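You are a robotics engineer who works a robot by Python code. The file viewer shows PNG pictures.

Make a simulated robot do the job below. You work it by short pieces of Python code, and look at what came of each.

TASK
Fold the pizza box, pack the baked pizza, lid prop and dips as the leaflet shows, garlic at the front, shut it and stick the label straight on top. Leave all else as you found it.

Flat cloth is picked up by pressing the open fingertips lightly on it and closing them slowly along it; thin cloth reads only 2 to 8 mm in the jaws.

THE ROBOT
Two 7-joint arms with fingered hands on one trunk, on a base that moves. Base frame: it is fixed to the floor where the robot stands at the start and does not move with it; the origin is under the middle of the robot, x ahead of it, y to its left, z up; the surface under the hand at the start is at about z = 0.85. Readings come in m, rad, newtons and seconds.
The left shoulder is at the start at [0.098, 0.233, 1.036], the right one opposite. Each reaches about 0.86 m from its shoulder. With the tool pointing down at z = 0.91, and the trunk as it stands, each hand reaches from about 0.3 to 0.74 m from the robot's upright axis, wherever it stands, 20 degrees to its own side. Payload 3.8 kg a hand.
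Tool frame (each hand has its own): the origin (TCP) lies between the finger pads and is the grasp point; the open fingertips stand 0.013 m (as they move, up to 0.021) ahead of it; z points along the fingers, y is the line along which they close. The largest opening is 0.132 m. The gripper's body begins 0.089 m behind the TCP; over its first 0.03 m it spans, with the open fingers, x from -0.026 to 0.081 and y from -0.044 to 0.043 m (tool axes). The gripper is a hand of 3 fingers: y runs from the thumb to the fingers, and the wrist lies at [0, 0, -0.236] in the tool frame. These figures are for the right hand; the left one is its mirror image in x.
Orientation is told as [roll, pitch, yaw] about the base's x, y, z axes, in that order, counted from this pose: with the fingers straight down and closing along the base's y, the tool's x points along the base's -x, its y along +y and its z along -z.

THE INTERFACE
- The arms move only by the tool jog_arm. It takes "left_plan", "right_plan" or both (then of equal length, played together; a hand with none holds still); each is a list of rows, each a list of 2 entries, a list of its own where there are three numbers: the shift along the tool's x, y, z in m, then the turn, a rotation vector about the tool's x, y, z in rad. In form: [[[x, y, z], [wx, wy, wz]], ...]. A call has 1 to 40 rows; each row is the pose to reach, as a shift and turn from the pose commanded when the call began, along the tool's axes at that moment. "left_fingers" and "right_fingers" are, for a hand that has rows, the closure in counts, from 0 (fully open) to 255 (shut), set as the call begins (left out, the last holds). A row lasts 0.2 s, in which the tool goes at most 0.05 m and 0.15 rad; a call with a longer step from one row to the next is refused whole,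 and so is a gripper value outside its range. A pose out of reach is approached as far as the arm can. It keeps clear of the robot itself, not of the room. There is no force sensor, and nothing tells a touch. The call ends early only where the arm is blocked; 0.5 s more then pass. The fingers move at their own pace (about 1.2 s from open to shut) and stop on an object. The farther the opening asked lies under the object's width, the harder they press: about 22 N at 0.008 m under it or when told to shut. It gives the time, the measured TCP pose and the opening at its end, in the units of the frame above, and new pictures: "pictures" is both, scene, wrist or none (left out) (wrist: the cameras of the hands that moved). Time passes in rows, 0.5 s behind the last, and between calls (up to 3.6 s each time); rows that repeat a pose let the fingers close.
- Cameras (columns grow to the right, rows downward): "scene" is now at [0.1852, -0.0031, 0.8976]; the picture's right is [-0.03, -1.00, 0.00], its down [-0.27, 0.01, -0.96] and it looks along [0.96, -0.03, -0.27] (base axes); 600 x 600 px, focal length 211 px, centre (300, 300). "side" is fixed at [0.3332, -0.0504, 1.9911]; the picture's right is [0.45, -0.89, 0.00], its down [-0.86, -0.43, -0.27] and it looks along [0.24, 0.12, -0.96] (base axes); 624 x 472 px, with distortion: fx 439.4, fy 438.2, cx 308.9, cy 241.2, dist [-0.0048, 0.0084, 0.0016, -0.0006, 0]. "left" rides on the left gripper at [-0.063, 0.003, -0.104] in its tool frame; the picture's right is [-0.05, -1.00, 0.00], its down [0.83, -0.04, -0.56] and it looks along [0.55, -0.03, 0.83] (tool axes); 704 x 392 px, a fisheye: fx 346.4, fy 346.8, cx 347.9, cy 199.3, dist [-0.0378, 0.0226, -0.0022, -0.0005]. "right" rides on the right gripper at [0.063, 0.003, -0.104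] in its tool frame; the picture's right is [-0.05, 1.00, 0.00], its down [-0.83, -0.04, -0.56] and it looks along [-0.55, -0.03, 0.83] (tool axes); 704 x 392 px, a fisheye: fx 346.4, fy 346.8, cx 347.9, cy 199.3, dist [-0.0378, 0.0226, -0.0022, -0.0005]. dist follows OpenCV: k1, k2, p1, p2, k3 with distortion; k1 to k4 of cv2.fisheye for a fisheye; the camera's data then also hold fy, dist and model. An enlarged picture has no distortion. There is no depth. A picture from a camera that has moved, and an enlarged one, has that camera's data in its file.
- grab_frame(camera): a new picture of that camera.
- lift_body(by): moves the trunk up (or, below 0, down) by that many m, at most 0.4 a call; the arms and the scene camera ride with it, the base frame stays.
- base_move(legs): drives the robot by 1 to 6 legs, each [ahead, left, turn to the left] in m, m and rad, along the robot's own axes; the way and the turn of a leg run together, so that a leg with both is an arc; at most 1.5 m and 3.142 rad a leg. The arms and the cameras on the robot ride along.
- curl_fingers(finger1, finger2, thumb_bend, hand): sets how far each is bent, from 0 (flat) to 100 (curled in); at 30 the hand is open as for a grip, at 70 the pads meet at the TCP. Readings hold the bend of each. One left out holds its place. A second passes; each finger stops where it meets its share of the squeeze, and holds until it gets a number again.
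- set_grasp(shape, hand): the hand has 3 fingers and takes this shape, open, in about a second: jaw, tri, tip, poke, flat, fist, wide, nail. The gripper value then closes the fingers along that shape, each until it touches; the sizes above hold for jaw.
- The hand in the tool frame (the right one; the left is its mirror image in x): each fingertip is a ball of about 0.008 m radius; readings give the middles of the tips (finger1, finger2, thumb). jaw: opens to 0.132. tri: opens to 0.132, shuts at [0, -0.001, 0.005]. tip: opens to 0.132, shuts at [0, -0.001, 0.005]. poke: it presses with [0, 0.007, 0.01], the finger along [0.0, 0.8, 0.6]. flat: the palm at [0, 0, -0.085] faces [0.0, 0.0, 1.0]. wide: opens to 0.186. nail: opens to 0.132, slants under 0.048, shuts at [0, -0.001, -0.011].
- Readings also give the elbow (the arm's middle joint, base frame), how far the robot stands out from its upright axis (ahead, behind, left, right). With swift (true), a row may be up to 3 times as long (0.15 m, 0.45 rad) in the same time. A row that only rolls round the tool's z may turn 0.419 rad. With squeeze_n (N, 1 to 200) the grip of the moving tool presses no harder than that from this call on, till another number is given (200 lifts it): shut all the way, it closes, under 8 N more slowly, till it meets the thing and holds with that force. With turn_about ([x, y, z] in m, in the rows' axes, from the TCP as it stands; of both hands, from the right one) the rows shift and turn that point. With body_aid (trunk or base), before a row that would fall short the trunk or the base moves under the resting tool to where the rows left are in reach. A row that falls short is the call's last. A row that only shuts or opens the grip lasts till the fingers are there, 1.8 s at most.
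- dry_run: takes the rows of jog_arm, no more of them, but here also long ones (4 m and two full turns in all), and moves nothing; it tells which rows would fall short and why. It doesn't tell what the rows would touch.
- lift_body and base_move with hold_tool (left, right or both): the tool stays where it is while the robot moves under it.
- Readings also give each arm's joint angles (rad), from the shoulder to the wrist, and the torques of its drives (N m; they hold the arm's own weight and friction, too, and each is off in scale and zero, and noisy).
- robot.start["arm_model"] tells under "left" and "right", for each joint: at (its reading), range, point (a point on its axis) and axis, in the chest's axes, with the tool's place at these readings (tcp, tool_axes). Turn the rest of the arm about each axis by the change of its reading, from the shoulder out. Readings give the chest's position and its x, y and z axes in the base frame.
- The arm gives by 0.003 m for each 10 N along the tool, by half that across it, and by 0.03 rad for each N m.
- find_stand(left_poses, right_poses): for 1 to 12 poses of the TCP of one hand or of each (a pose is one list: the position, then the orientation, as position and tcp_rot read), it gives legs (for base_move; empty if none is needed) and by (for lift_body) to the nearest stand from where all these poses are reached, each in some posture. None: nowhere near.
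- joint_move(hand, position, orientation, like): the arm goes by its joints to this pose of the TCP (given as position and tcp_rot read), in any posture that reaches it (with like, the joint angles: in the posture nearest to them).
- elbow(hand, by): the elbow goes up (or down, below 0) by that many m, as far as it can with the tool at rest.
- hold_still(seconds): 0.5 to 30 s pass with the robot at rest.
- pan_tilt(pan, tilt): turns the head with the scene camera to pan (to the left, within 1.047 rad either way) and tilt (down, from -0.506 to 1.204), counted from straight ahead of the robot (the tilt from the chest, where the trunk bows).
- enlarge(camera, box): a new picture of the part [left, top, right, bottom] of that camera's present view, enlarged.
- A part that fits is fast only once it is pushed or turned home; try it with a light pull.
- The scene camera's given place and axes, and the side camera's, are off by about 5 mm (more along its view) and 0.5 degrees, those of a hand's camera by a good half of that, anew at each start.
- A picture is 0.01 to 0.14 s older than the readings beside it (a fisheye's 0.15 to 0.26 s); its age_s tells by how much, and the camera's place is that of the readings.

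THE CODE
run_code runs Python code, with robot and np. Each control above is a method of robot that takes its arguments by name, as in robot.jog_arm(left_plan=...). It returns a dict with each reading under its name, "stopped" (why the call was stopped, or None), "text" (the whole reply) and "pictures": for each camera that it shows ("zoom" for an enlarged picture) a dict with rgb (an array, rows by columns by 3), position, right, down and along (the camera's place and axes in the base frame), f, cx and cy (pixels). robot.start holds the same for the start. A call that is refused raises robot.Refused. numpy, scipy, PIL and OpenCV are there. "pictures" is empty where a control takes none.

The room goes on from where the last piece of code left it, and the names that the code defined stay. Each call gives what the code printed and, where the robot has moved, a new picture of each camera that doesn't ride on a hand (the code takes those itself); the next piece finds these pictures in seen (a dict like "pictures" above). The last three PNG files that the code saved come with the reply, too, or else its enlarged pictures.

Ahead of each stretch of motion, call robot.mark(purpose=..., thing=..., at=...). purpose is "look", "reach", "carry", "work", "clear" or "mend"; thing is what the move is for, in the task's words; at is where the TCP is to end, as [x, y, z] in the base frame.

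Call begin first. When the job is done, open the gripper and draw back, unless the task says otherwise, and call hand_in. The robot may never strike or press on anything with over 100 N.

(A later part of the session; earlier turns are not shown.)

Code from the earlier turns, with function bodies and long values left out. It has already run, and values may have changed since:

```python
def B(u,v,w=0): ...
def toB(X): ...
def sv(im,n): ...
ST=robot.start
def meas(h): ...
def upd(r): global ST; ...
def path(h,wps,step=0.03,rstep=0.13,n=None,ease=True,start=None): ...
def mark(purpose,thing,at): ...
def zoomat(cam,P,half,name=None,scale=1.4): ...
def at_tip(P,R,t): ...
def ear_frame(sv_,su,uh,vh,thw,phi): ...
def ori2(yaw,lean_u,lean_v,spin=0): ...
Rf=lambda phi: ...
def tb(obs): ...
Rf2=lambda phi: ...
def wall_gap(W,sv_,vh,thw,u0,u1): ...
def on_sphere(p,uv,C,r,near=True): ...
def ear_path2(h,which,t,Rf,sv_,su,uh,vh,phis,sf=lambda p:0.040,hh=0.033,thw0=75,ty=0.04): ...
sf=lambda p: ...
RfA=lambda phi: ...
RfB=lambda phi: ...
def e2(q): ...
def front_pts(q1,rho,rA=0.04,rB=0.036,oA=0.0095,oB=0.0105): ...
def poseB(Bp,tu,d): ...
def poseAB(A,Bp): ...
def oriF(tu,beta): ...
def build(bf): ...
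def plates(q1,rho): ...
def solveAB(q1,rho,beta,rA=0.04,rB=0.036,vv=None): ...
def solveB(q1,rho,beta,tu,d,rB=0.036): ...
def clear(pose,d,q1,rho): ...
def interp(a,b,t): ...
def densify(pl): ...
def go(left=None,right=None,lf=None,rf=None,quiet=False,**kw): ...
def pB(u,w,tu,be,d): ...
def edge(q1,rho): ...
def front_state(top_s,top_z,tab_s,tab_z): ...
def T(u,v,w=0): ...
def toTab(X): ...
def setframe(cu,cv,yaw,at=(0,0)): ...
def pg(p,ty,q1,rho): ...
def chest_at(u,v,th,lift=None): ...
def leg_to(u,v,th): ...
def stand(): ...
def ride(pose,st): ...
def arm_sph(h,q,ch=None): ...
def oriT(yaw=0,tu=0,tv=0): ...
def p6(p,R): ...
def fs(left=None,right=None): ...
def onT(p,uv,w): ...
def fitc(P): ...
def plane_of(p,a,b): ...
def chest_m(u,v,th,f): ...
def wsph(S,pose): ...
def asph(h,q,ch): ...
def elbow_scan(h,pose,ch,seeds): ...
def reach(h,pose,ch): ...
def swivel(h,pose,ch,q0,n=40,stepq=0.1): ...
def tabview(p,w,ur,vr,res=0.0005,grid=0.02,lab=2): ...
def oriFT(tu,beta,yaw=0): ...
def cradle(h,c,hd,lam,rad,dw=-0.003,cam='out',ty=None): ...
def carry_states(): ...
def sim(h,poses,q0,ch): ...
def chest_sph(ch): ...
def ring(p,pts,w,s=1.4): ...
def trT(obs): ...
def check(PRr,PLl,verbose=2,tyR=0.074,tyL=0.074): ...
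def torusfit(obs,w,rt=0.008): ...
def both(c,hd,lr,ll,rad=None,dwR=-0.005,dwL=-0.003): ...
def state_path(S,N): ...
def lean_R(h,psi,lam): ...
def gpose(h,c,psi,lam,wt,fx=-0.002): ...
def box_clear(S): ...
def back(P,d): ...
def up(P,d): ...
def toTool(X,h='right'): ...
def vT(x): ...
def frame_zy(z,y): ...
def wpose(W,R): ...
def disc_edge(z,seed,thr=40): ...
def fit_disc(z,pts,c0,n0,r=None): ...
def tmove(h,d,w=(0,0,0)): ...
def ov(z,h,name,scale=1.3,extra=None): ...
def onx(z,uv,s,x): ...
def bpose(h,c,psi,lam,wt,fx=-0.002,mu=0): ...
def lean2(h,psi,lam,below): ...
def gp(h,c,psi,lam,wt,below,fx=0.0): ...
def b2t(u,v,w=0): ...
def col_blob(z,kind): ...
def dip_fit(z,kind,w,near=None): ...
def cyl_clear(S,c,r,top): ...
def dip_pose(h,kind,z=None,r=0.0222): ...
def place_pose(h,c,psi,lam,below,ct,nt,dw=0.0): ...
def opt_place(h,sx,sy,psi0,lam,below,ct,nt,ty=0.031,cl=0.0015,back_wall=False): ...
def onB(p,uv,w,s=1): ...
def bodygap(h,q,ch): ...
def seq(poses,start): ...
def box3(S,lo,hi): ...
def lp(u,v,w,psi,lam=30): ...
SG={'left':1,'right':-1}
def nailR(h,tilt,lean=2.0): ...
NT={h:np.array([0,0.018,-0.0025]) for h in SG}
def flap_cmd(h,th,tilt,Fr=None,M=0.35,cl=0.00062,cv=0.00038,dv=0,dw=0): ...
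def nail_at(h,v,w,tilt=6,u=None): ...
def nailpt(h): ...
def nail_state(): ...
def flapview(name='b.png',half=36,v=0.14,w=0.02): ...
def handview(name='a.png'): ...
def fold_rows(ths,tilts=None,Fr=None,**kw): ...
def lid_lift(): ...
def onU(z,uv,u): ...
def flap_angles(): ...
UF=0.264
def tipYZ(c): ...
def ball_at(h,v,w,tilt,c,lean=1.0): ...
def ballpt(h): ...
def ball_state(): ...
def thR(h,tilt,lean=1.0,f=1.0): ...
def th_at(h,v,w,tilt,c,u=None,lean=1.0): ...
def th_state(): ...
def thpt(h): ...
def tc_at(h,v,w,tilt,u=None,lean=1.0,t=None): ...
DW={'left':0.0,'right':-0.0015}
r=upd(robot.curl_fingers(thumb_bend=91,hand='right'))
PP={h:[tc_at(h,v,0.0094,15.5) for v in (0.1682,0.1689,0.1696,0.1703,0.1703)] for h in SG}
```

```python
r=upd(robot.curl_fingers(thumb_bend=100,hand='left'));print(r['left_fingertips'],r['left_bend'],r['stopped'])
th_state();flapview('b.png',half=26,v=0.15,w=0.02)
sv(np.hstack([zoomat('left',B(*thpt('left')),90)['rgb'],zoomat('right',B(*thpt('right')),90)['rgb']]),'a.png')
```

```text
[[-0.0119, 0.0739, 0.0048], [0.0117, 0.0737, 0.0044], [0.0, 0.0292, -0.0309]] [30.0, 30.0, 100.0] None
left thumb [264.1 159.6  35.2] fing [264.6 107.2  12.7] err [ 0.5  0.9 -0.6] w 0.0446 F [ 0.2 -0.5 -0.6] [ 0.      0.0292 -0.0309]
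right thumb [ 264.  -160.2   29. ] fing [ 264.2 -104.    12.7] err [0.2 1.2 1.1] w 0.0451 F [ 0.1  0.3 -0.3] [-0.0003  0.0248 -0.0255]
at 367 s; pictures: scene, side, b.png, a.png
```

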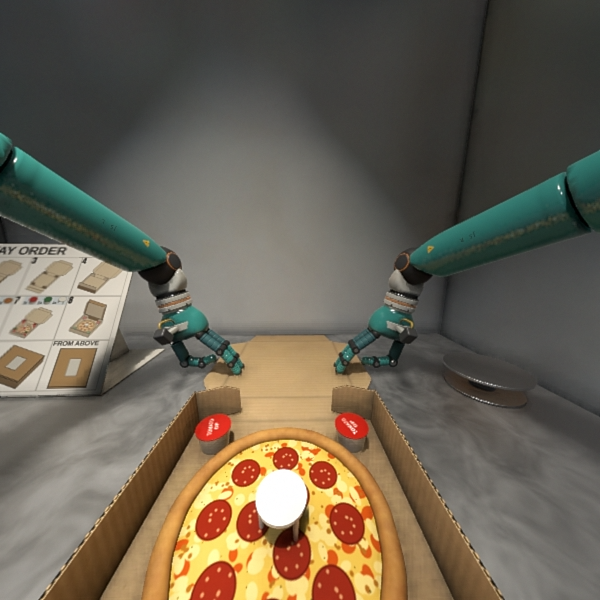

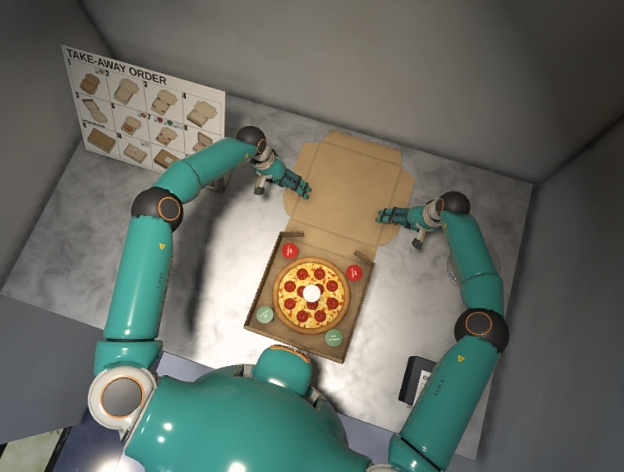

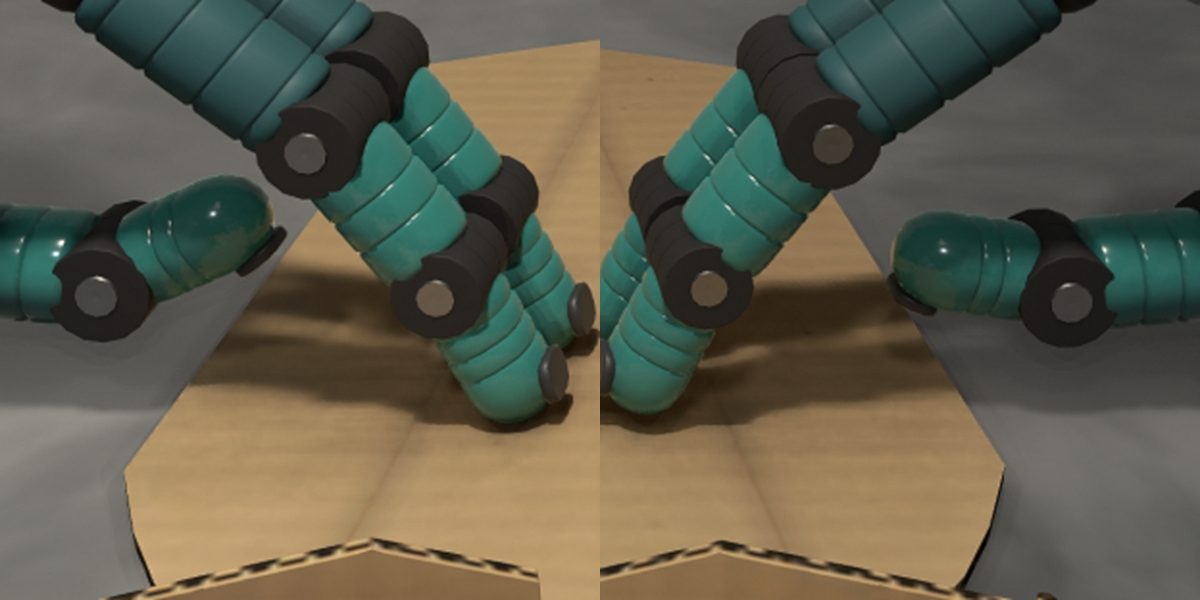

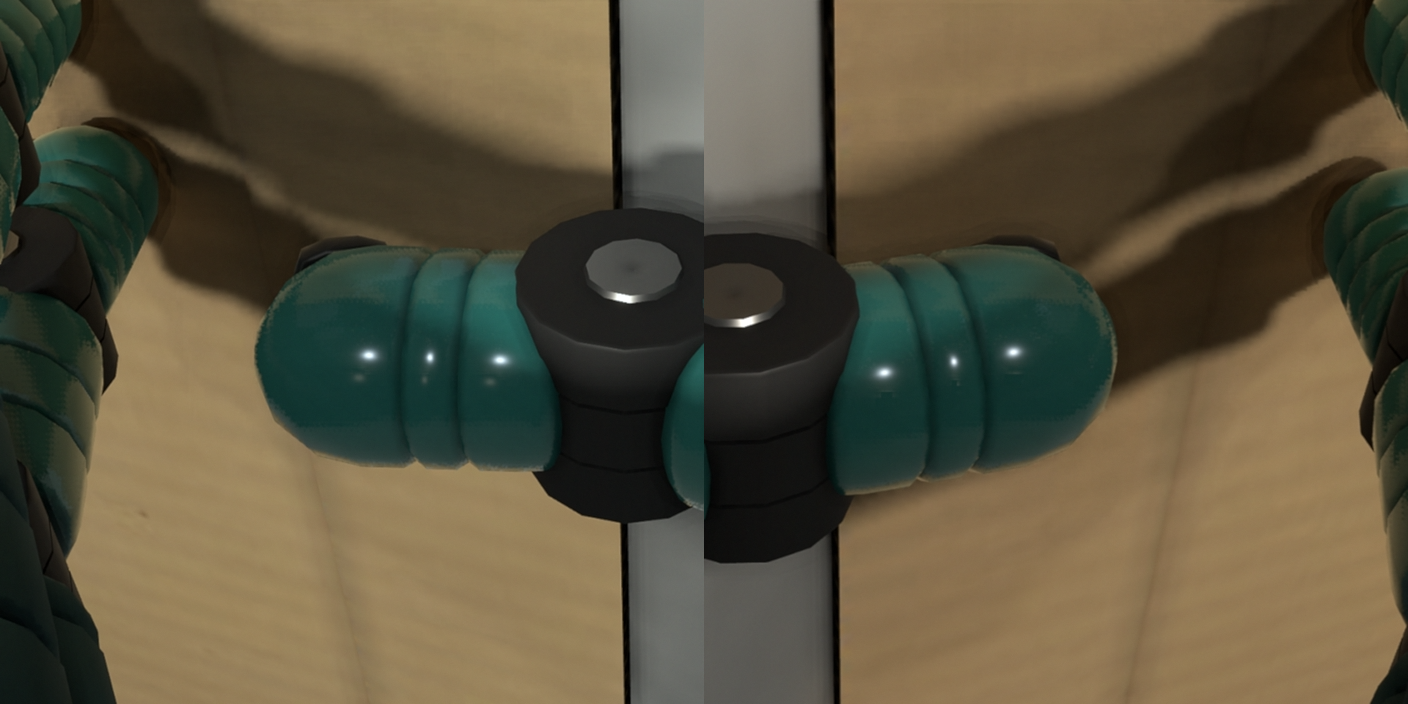

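```python
LV=0.0015   # lid centre offset
def nl_at(h,v,w,tilt,lean=2.0,u=None):
    # left: finger nails; right: thumb nail (nail shape, closure 200)
    if h=='left': return at_tip(B(UF if u is None else u,v+LV,w+DW[h]),nailR(h,tilt,lean),NT[h])
    return at_tip(B(UF-0.006 if u is None else u,-v+LV,w+DW[h]),thR(h,tilt,lean),NT[h]*[1,-1,1])
L1=path('left',[(B(UF,0.178,0.02),thR('left',13,1,0.97)),(B(UF-0.003,0.172,0.036),thR('left',8,1,0.85))],n=4,ease=False)
R1=path('right',[(B(UF-0.004,-0.172,0.034),thR('right',8,1))],n=4)
L2=path('left',[(B(UF-0.004,0.165,0.036),thR('left',5,1,0.5)),(B(UF-0.002,0.160,0.026),thR('left',5,2,0.15)),nl_at('left',0.176,0.004,5)],step=0.02,rstep=0.145,ease=False,start=L1[-1])
R2=path('right',[nl_at('right',0.176,0.004,5)],n=10,start=R1[-1])
check(R1+R2,L1+L2,4,0.03,0.03)
mark('mend','lid side flaps',L2[-1][0])
go(L1,R1,quiet=True);go(L2,R2,lf=200,rf=200,quiet=True)
TQ0={h:np.array(ST[h+'_joint torques']) for h in SG}
th_state();print(ST['left_bend'],ST['right_bend'],ST['left_shape'],ST['left_fingertips']);flapview('b.png',half=26,v=0.15,w=0.02)
```

```text
0 R e0.000 d0.594 [-0.004 -0.308  0.336] [ 1.6  0.7 -1.8  0.9 -0.9  1.1  1.9] | L e0.000 d0.586 [0.02 0.33 0.38] [ 1.8  0.7 -2.1  0.9 -0.6  1.   1.7] gap 0.246 body 0.146 minv -0.360
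4 R e0.000 d0.586 [-0.001 -0.296  0.363] [ 1.7  0.6 -1.9  0.9 -1.   1.1  2. ] | L e0.000 d0.581 [0.02 0.32 0.39] [ 1.8  0.7 -2.1  1.  -0.8  1.   1.3] gap 0.225 body 0.141 minv -0.348
8 R e0.000 d0.587 [ 0.001 -0.288  0.358] [ 1.7  0.6 -1.9  0.9 -1.   1.1  2.1] | L e0.000 d0.581 [0.02 0.32 0.38] [ 1.8  0.7 -2.   1.  -0.9  1.1  0.8] gap 0.233 body 0.138 minv -0.340
12 R e0.000 d0.588 [ 0.003 -0.279  0.351] [ 1.7  0.6 -1.9  0.9 -1.   1.1  2.1] | L e0.000 d0.579 [0.02 0.32 0.38] [ 1.8  0.7 -2.   1.  -1.   1.1  0.3] gap 0.243 body 0.135 minv -0.331
16 R e0.000 d0.588 [ 0.003 -0.277  0.35 ] [ 1.7  0.6 -1.9  0.9 -1.   1.1  2.1] | L e0.000 d0.579 [0.02 0.32 0.37] [ 1.8  0.7 -1.9  1.  -1.   1.1 -0.2] gap 0.213 body 0.134 minv -0.329
20 R e0.000 d0.588 [ 0.003 -0.277  0.35 ] [ 1.7  0.6 -1.9  0.9 -1.   1.1  2.1] | L e0.000 d0.581 [0.02 0.32 0.36] [ 1.7  0.7 -1.8  1.  -1.1  1.1 -0.8] gap 0.195 body 0.134 minv -0.329
22 R e0.000 d0.588 [ 0.003 -0.277  0.35 ] [ 1.7  0.6 -1.9  0.9 -1.   1.1  2.1] | L e0.000 d0.586 [0.02 0.32 0.34] [ 1.7  0.7 -1.8  0.9 -1.1  1.1 -1.1] gap 0.193 body 0.134 minv -0.329
left thumb [266.  139.5  16.2] fing [265.5 183.5  10.8] err [ 1.7  1.5 -1.4] w 0.0271 F [0. 0. 0.] [-0.0007 -0.0225 -0.0125]
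right thumb [ 258.  -180.3   12.2] fing [ 258.7 -136.7   14.7] err [ 1.3 -0.7  0.3] w 0.0266 F [0. 0. 0.] [ 0.0009 -0.0223 -0.0123]
[67.0, 67.0, 50.0] [66.0, 67.0, 50.0] nail [[-0.0119, 0.0216, -0.011], [0.012, 0.022, -0.0112], [-0.0007, -0.0225, -0.0125]]
at 373 s; pictures: scene, side, b.png
```

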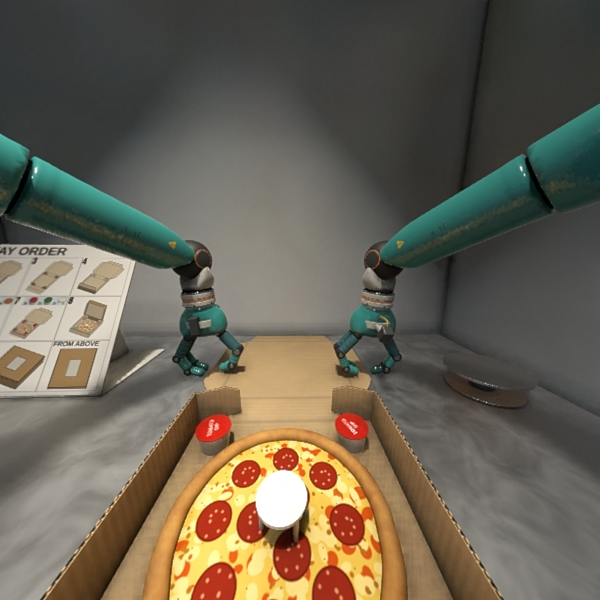

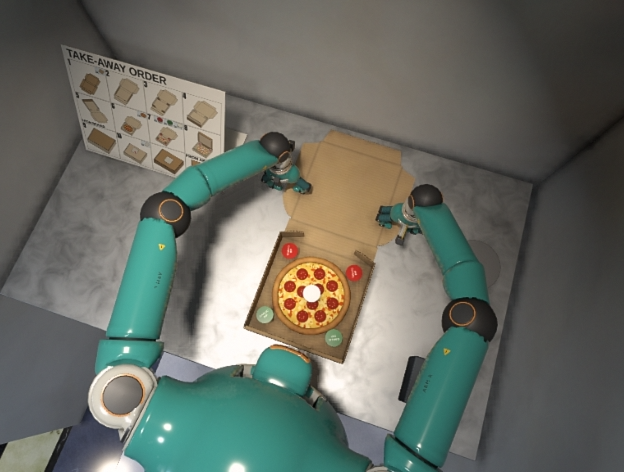

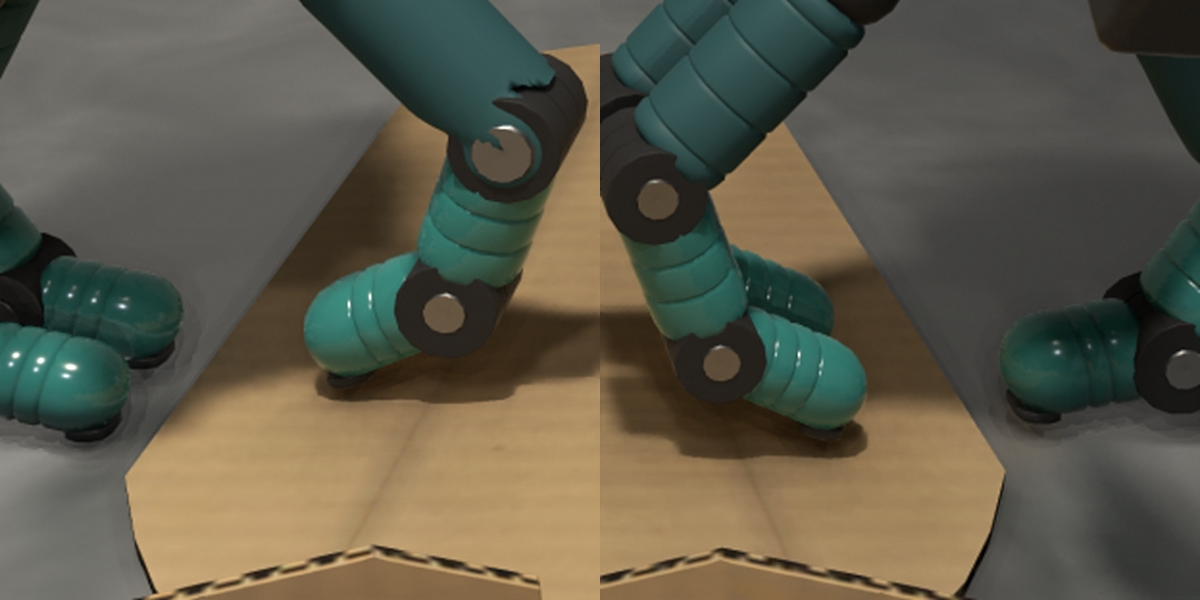

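```python
PL=[nl_at('left',v,w,t,le) for v,w,t,le in [(0.174,0.0012,5,1),(0.171,0.0003,5,1),(0.167,0.0003,5,1),(0.1635,0.0003,5,1),(0.1612,0.0005,5,1)]]
PR=[nl_at('right',v,w,t,le) for v,w,t,le in [(0.174,0.0008,6.5,1),(0.171,-0.0002,6.5,1),(0.167,-0.0002,6.5,1),(0.1635,-0.0002,6.5,1),(0.1612,0.0,6.5,1)]]
mark('work','lift the lid by its side flaps',PR[-1][0])
go(PL,PR,quiet=True);th_state()
PL=[nl_at('left',0.1612,w,t,le,u=UF-du) for w,t,le,du in [(0.003,6,2,0),(0.007,7,3,0),(0.012,8,4,0.0005),(0.017,9,5,0.001),(0.022,9,6,0.0015)]]
PR=[nl_at('right',0.1612,w,t,le,u=UF-0.006-du) for w,t,le,du in [(0.003,8,1,0),(0.007,10,2,0),(0.012,12,3,0.0005),(0.017,13,4,0.001),(0.0215,14,5,0.0015)]]
go(PL,PR,quiet=True);th_state();print(lid_lift());flapview('b.png',half=30,v=0.15,w=0.03)
sv(np.hstack([zoomat('left',B(*ballpt('left')),110)['rgb'],zoomat('right',B(*thpt('right')),110)['rgb']]),'a.png')
```

```text
left thumb [265.2 129.   13.4] fing [264.2 174.8   7.5] err [ 0.7  5.8 -0.5] w 0.0308 F [-0.7  6.1  5. ] [-0.0007 -0.0225 -0.0125]
right thumb [ 259.2 -171.2    9.2] fing [ 258.7 -124.3   13.6] err [ 1.2 -2.9  2.4] w 0.0295 F [-0.  -5.8  3.4] [-0.0003 -0.0258 -0.0114]
left thumb [263.8 131.3  33.7] fing [263.3 176.1  24.9] err [ 1.6  7.2 -4.4] w 0.0295 F [-0.5  9.4  0. ] [-0.0007 -0.0225 -0.0125]
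right thumb [ 258.  -170.7   27.4] fing [ 258.2 -127.1   37.3] err [ 2.7 -3.7 -0.2] w 0.0285 F [-0.2 -9.9 -1.8] [ 0.0004 -0.0234 -0.0115]
0.04828816505219158
at 376 s; pictures: scene, side, b.png, a.png
```

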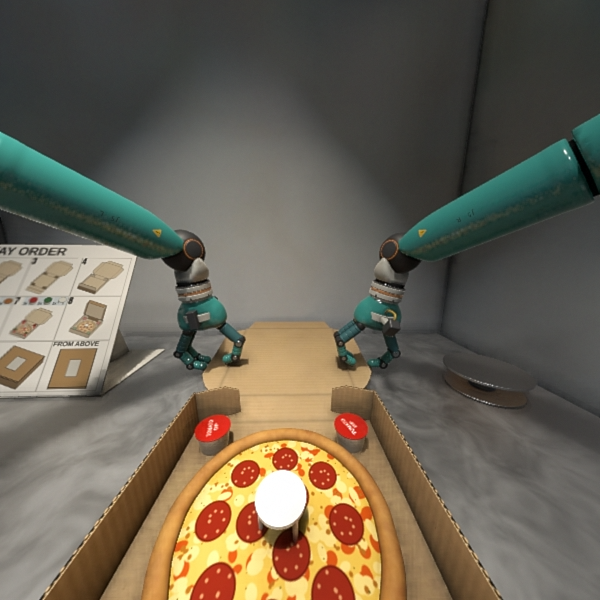

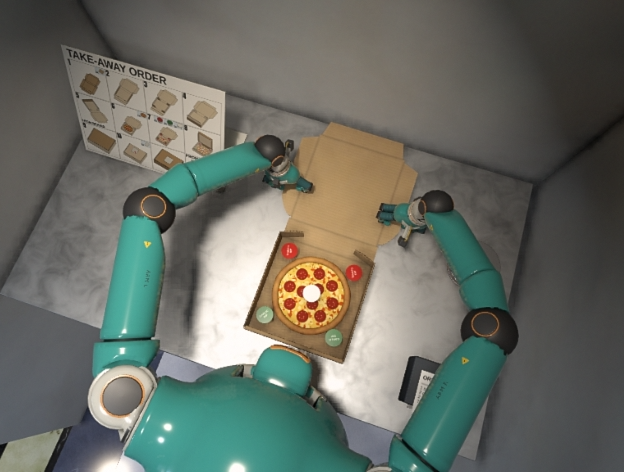

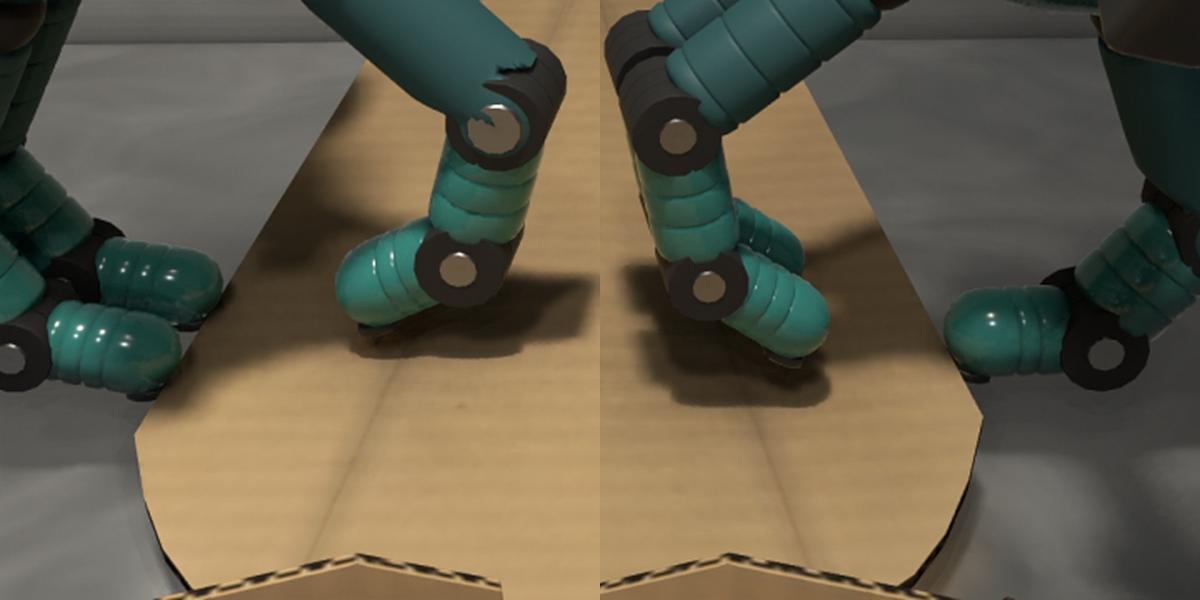

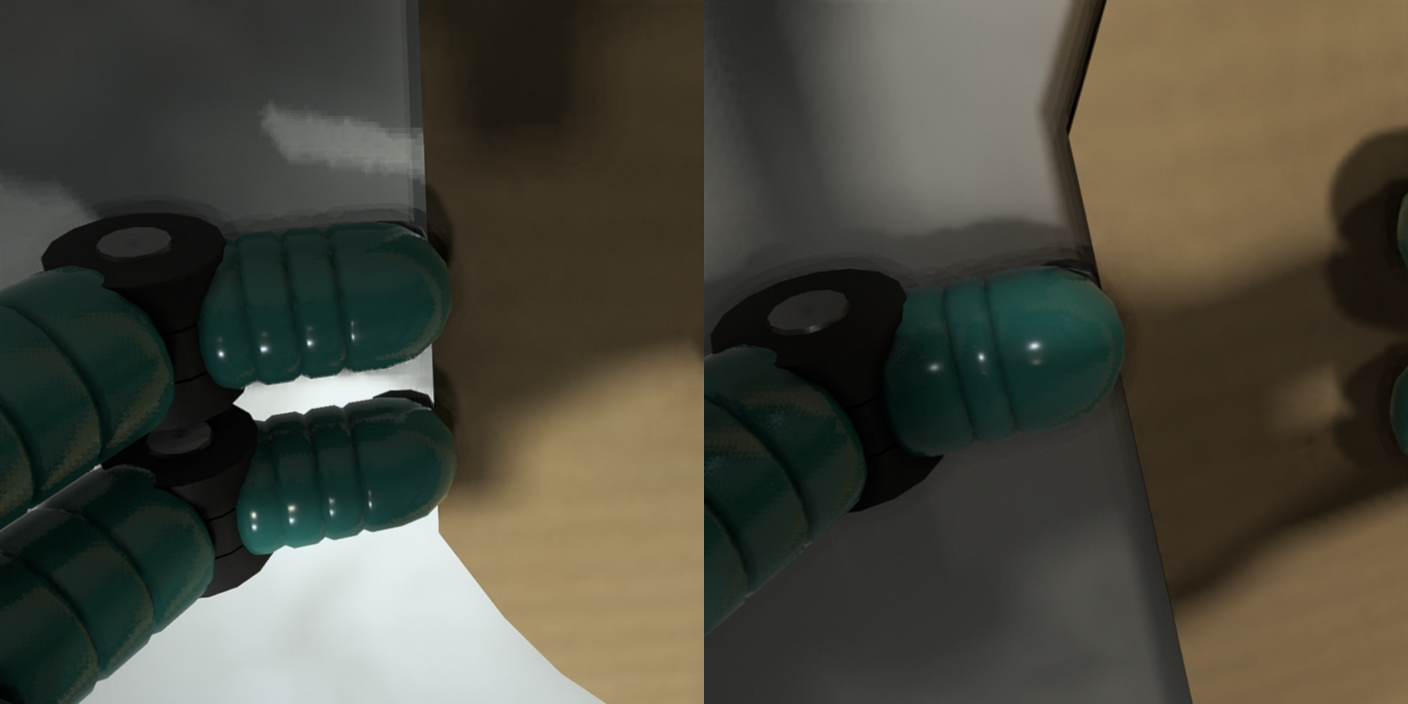

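```python
PL=[nl_at('left',0.1615,w,t,le,u=UF-du) for w,t,le,du in [(0.0255,9.5,6,0.002),(0.029,10,6.5,0.0025)]]
PR=[nl_at('right',0.1615,w,t,le,u=UF-0.006-du) for w,t,le,du in [(0.0245,15,5,0.002),(0.0275,16,5.5,0.0025)]]
go(PL,PR,quiet=True);th_state();ll=lid_lift();print(ll)
if ll>0.04:
    r=upd(robot.curl_fingers(finger1=40,hand='left'));print(r['left_fingertips'],r['left_bend'],r['stopped'])
th_state();print(lid_lift());flapview('b.png',half=32,v=0.16,w=0.03)
sv(np.hstack([zoomat('left',B(*ballpt('left')),130)['rgb'],zoomat('right',B(*thpt('right')),110)['rgb']]),'a.png')
```

```text
left thumb [261.6 131.4  42.3] fing [260.9 176.   33.2] err [ 0.5  6.7 -3.4] w 0.0293 F [-0.3  9.9  0.2] [-0.0007 -0.0225 -0.0125]
right thumb [ 256.3 -172.5   32.9] fing [ 256.  -127.9   43.7] err [ 1.6 -3.7 -1. ] w 0.0285 F [  0.1 -10.7  -1.4] [-0.0003 -0.0245 -0.0122]
0.06402142848593528
[[-0.0119, 0.0497, -0.0021], [0.012, 0.0245, -0.0092], [-0.0007, -0.0225, -0.0125]] [46.0, 64.0, 52.0] None
left thumb [260.4 129.8  42.9] fing [260.2 187.4  26.3] err [-0.8  5.1 -2.8] w 0.0596 F [-1.4  7.9  0.4] [-0.0007 -0.0225 -0.0125]
right thumb [ 255.9 -170.6   32.3] fing [ 256.3 -127.9   44.4] err [ 1.9 -3.6 -0.4] w 0.0275 F [ 0.5 -9.1 -0.9] [ 0.0006 -0.023  -0.0107]
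0.06737011793886072
at 378 s; pictures: scene, side, b.png, a.png
```

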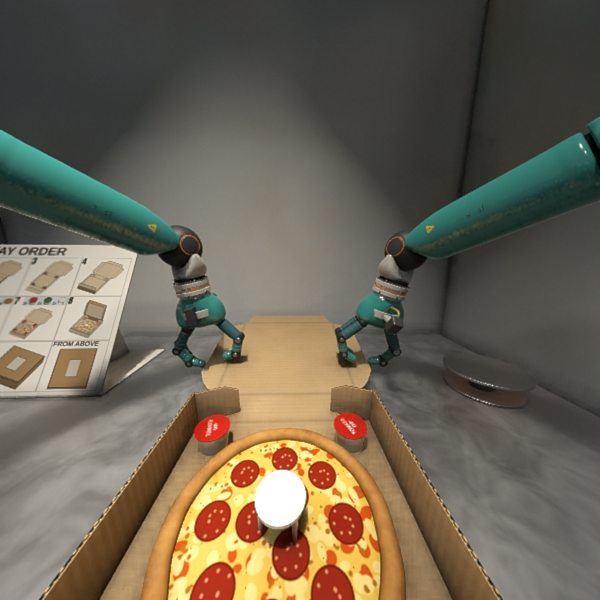

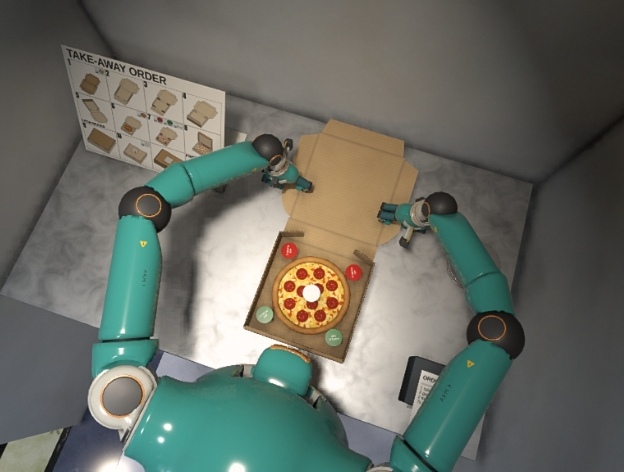

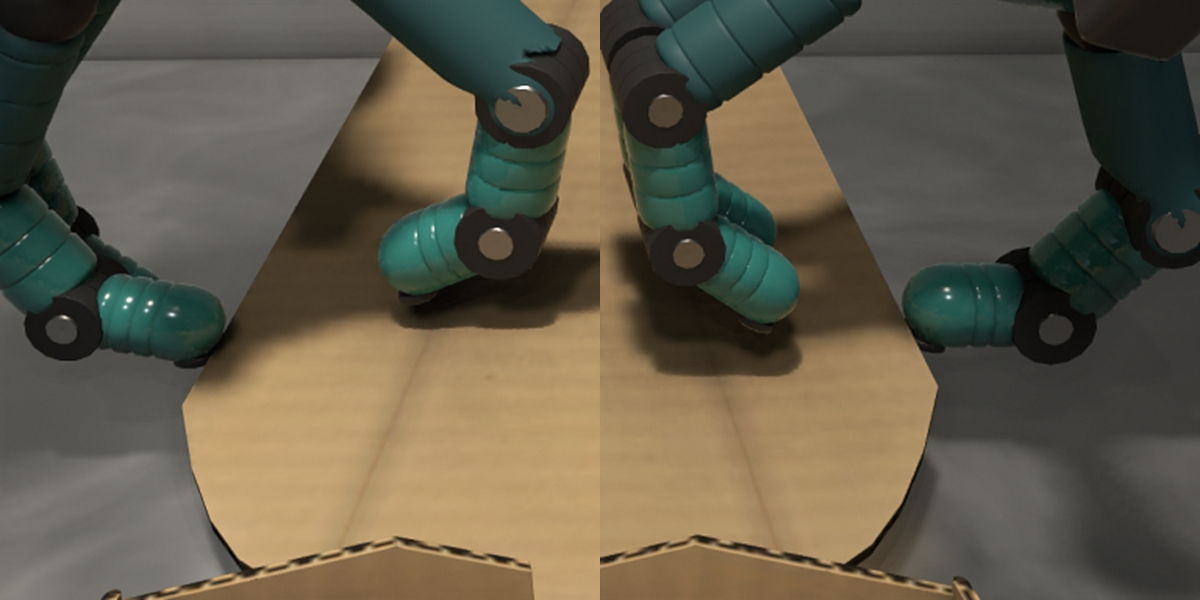

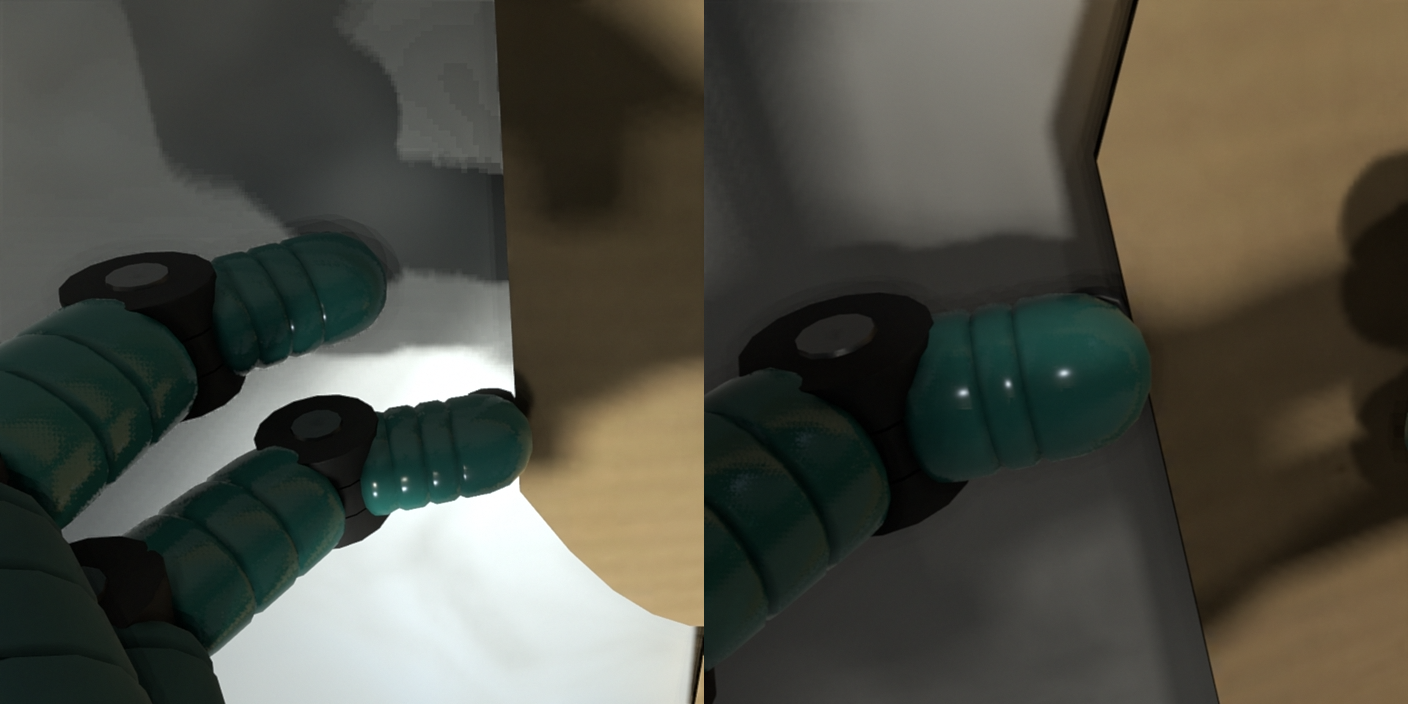

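```python
r=robot.dry_run(left_plan=[[[0,0,0],[0,0,0]]]);print(r['text'])
print({k:r[k] for k in r if 'finger' in k or 'bend' in k})
sv(zoomat('left',B(*ballpt('left')),130)['rgb'],'a.png')
```

```text
every row is in reach
left fingertips at the last pose, as now bent (base frame): [[0.737, 0.252, 0.873], [0.715, 0.225, 0.882], [0.733, 0.18, 0.894]]
{'left fingertips at the last pose, as now bent (base frame)': [[0.737, 0.252, 0.873], [0.715, 0.225, 0.882], [0.733, 0.18, 0.894]]}
at 378 s; pictures: scene, side, a.png
```

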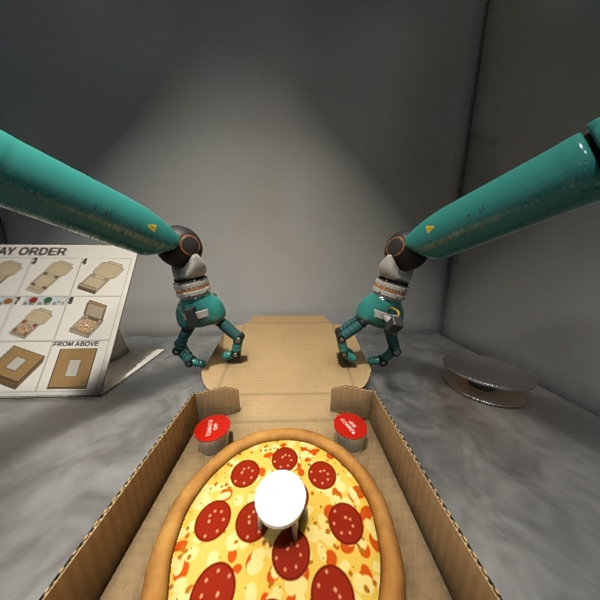

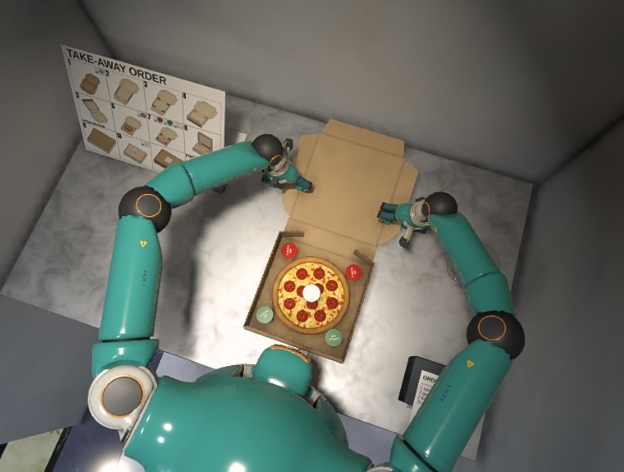

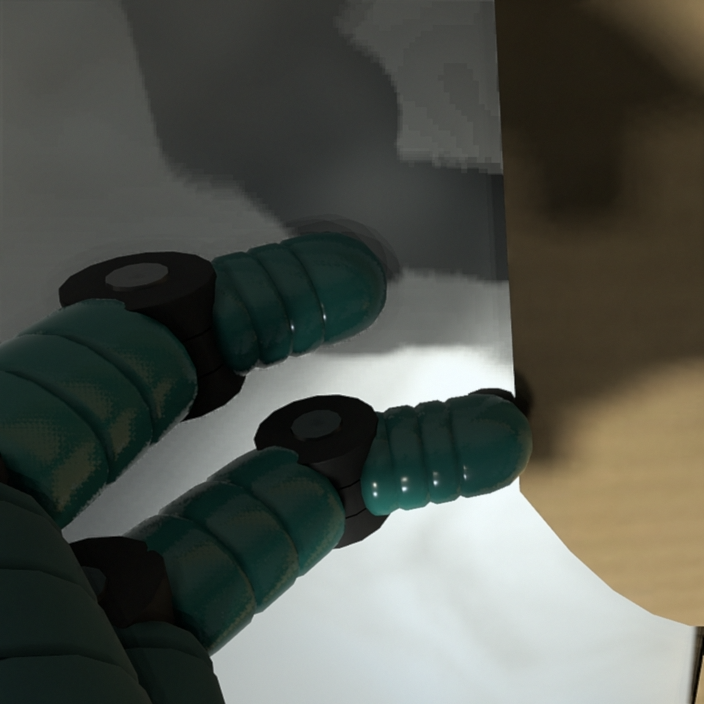

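```python
r=upd(robot.curl_fingers(finger1=58,hand='left'));print(r['left_fingertips'],r['left_bend'],r['stopped'])
def fpt(h,i):
    p,R=meas(h);return toB(p+R@np.array(ST[h+'_fingertips'][i]))
th_state();print(fpt('left',0),fpt('left',1),lid_lift());flapview('b.png',half=32,v=0.16,w=0.03)
sv(np.hstack([zoomat('left',B(*ballpt('left')),130)['rgb'],zoomat('right',B(*thpt('right')),110)['rgb']]),'a.png')
```

```text
[[-0.0122, 0.0301, 0.0046], [0.012, 0.0245, -0.0092], [-0.0007, -0.0225, -0.0125]] [57.0, 64.0, 51.0] None
left thumb [260.4 129.8  42.8] fing [260.8 177.2  24.6] err [-0.8  5.1 -2.9] w 0.0425 F [-1.1  7.9  0. ] [-0.0007 -0.0225 -0.0125]
right thumb [ 256.1 -171.    33.7] fing [ 256.3 -127.9   44.3] err [ 1.9 -3.6 -0.5] w 0.0278 F [ 0.7 -9.  -1.1] [ 0.0003 -0.023  -0.0122]
[0.27354466 0.17909919 0.01864441] [0.24798559 0.17529642 0.03046442] 0.06736546331200255
at 379 s; pictures: scene, side, b.png, a.png
```

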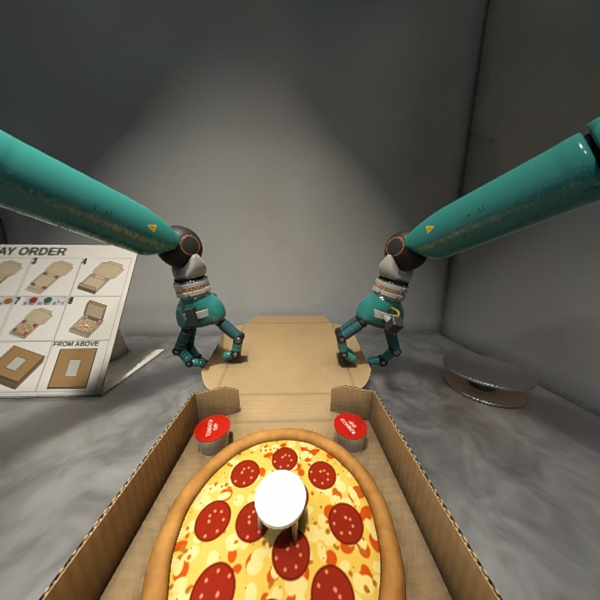

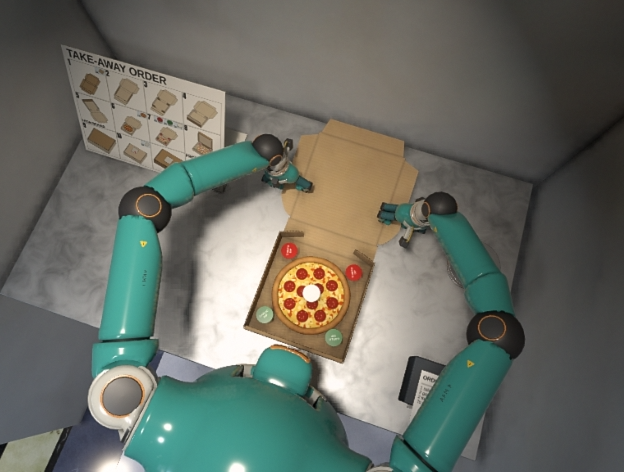

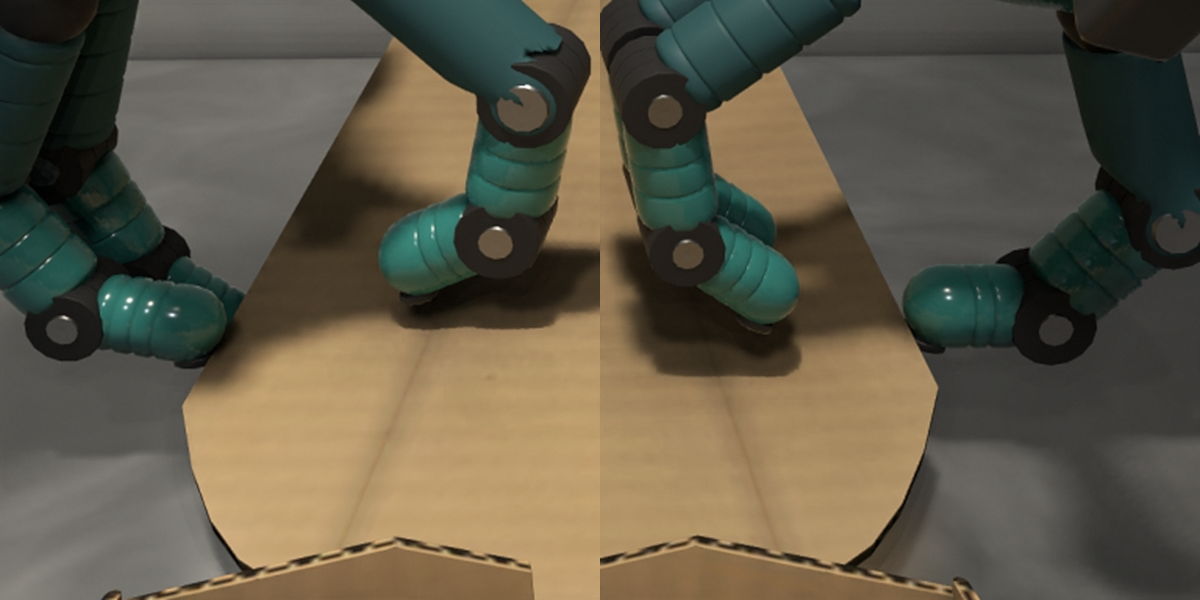

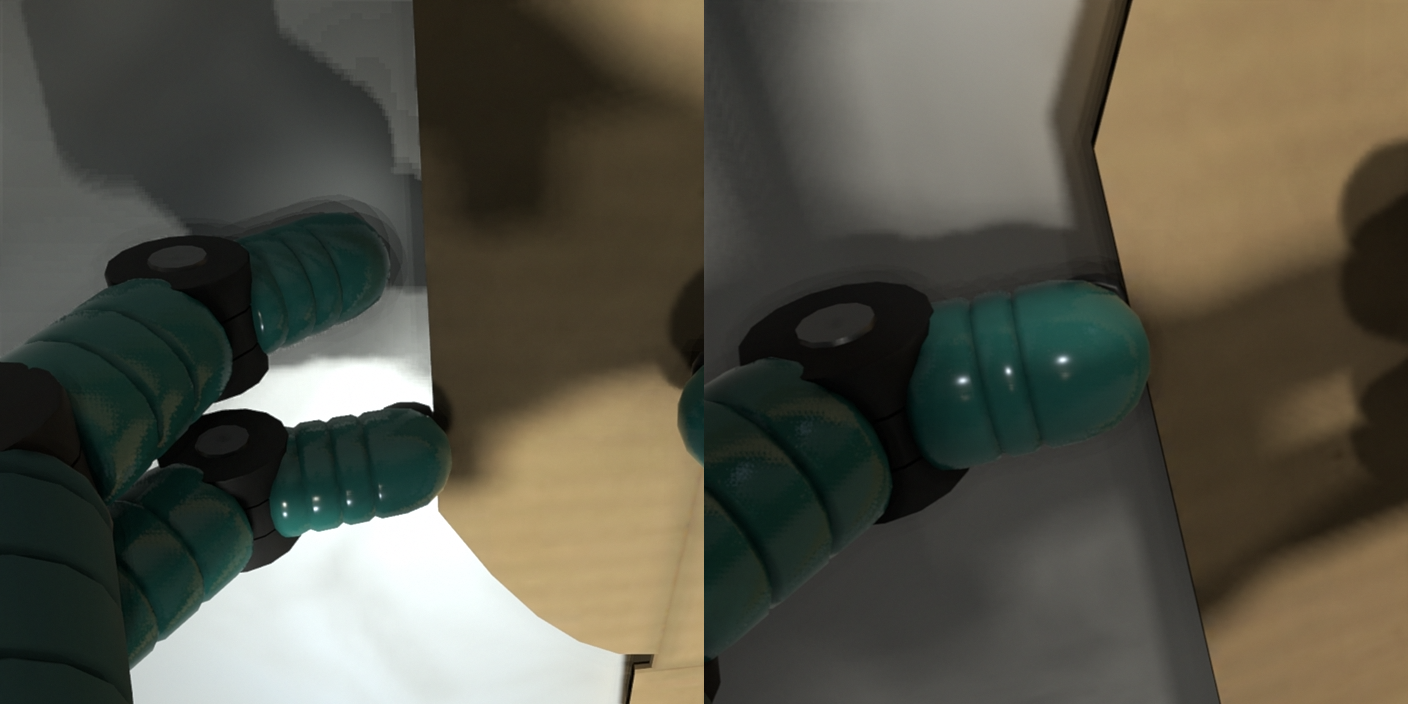

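```python
r=upd(robot.curl_fingers(finger1=68,hand='left'));print(r['left_fingertips'],r['left_bend'],r['stopped'])
th_state();print(fpt('left',0),fpt('left',1),lid_lift());flapview('b.png',half=32,v=0.16,w=0.03)
sv(np.hstack([zoomat('left',B(*ballpt('left')),130)['rgb'],zoomat('right',B(*thpt('right')),110)['rgb']]),'a.png')
```

```text
[[-0.0119, 0.0157, 0.0067], [0.0115, 0.0219, -0.0118], [-0.0007, -0.0225, -0.0125]] [65.0, 66.0, 50.0] None
left thumb [261.8 130.6  41.5] fing [262.3 169.7  24.8] err [ 0.7  5.9 -4.3] w 0.029 F [-0.3 10.5 -0.4] [-0.0007 -0.0225 -0.0125]
right thumb [ 256.3 -171.8   33. ] fing [ 255.9 -128.3   44.3] err [ 1.5 -4.1 -0.4] w 0.0284 F [ -0.4 -10.3  -0.8] [-0.0003 -0.0236 -0.0114]
[0.27494291 0.16538795 0.01753127] [0.24958693 0.17400201 0.03206132] 0.07423653192330504
at 380 s; pictures: scene, side, b.png, a.png
```

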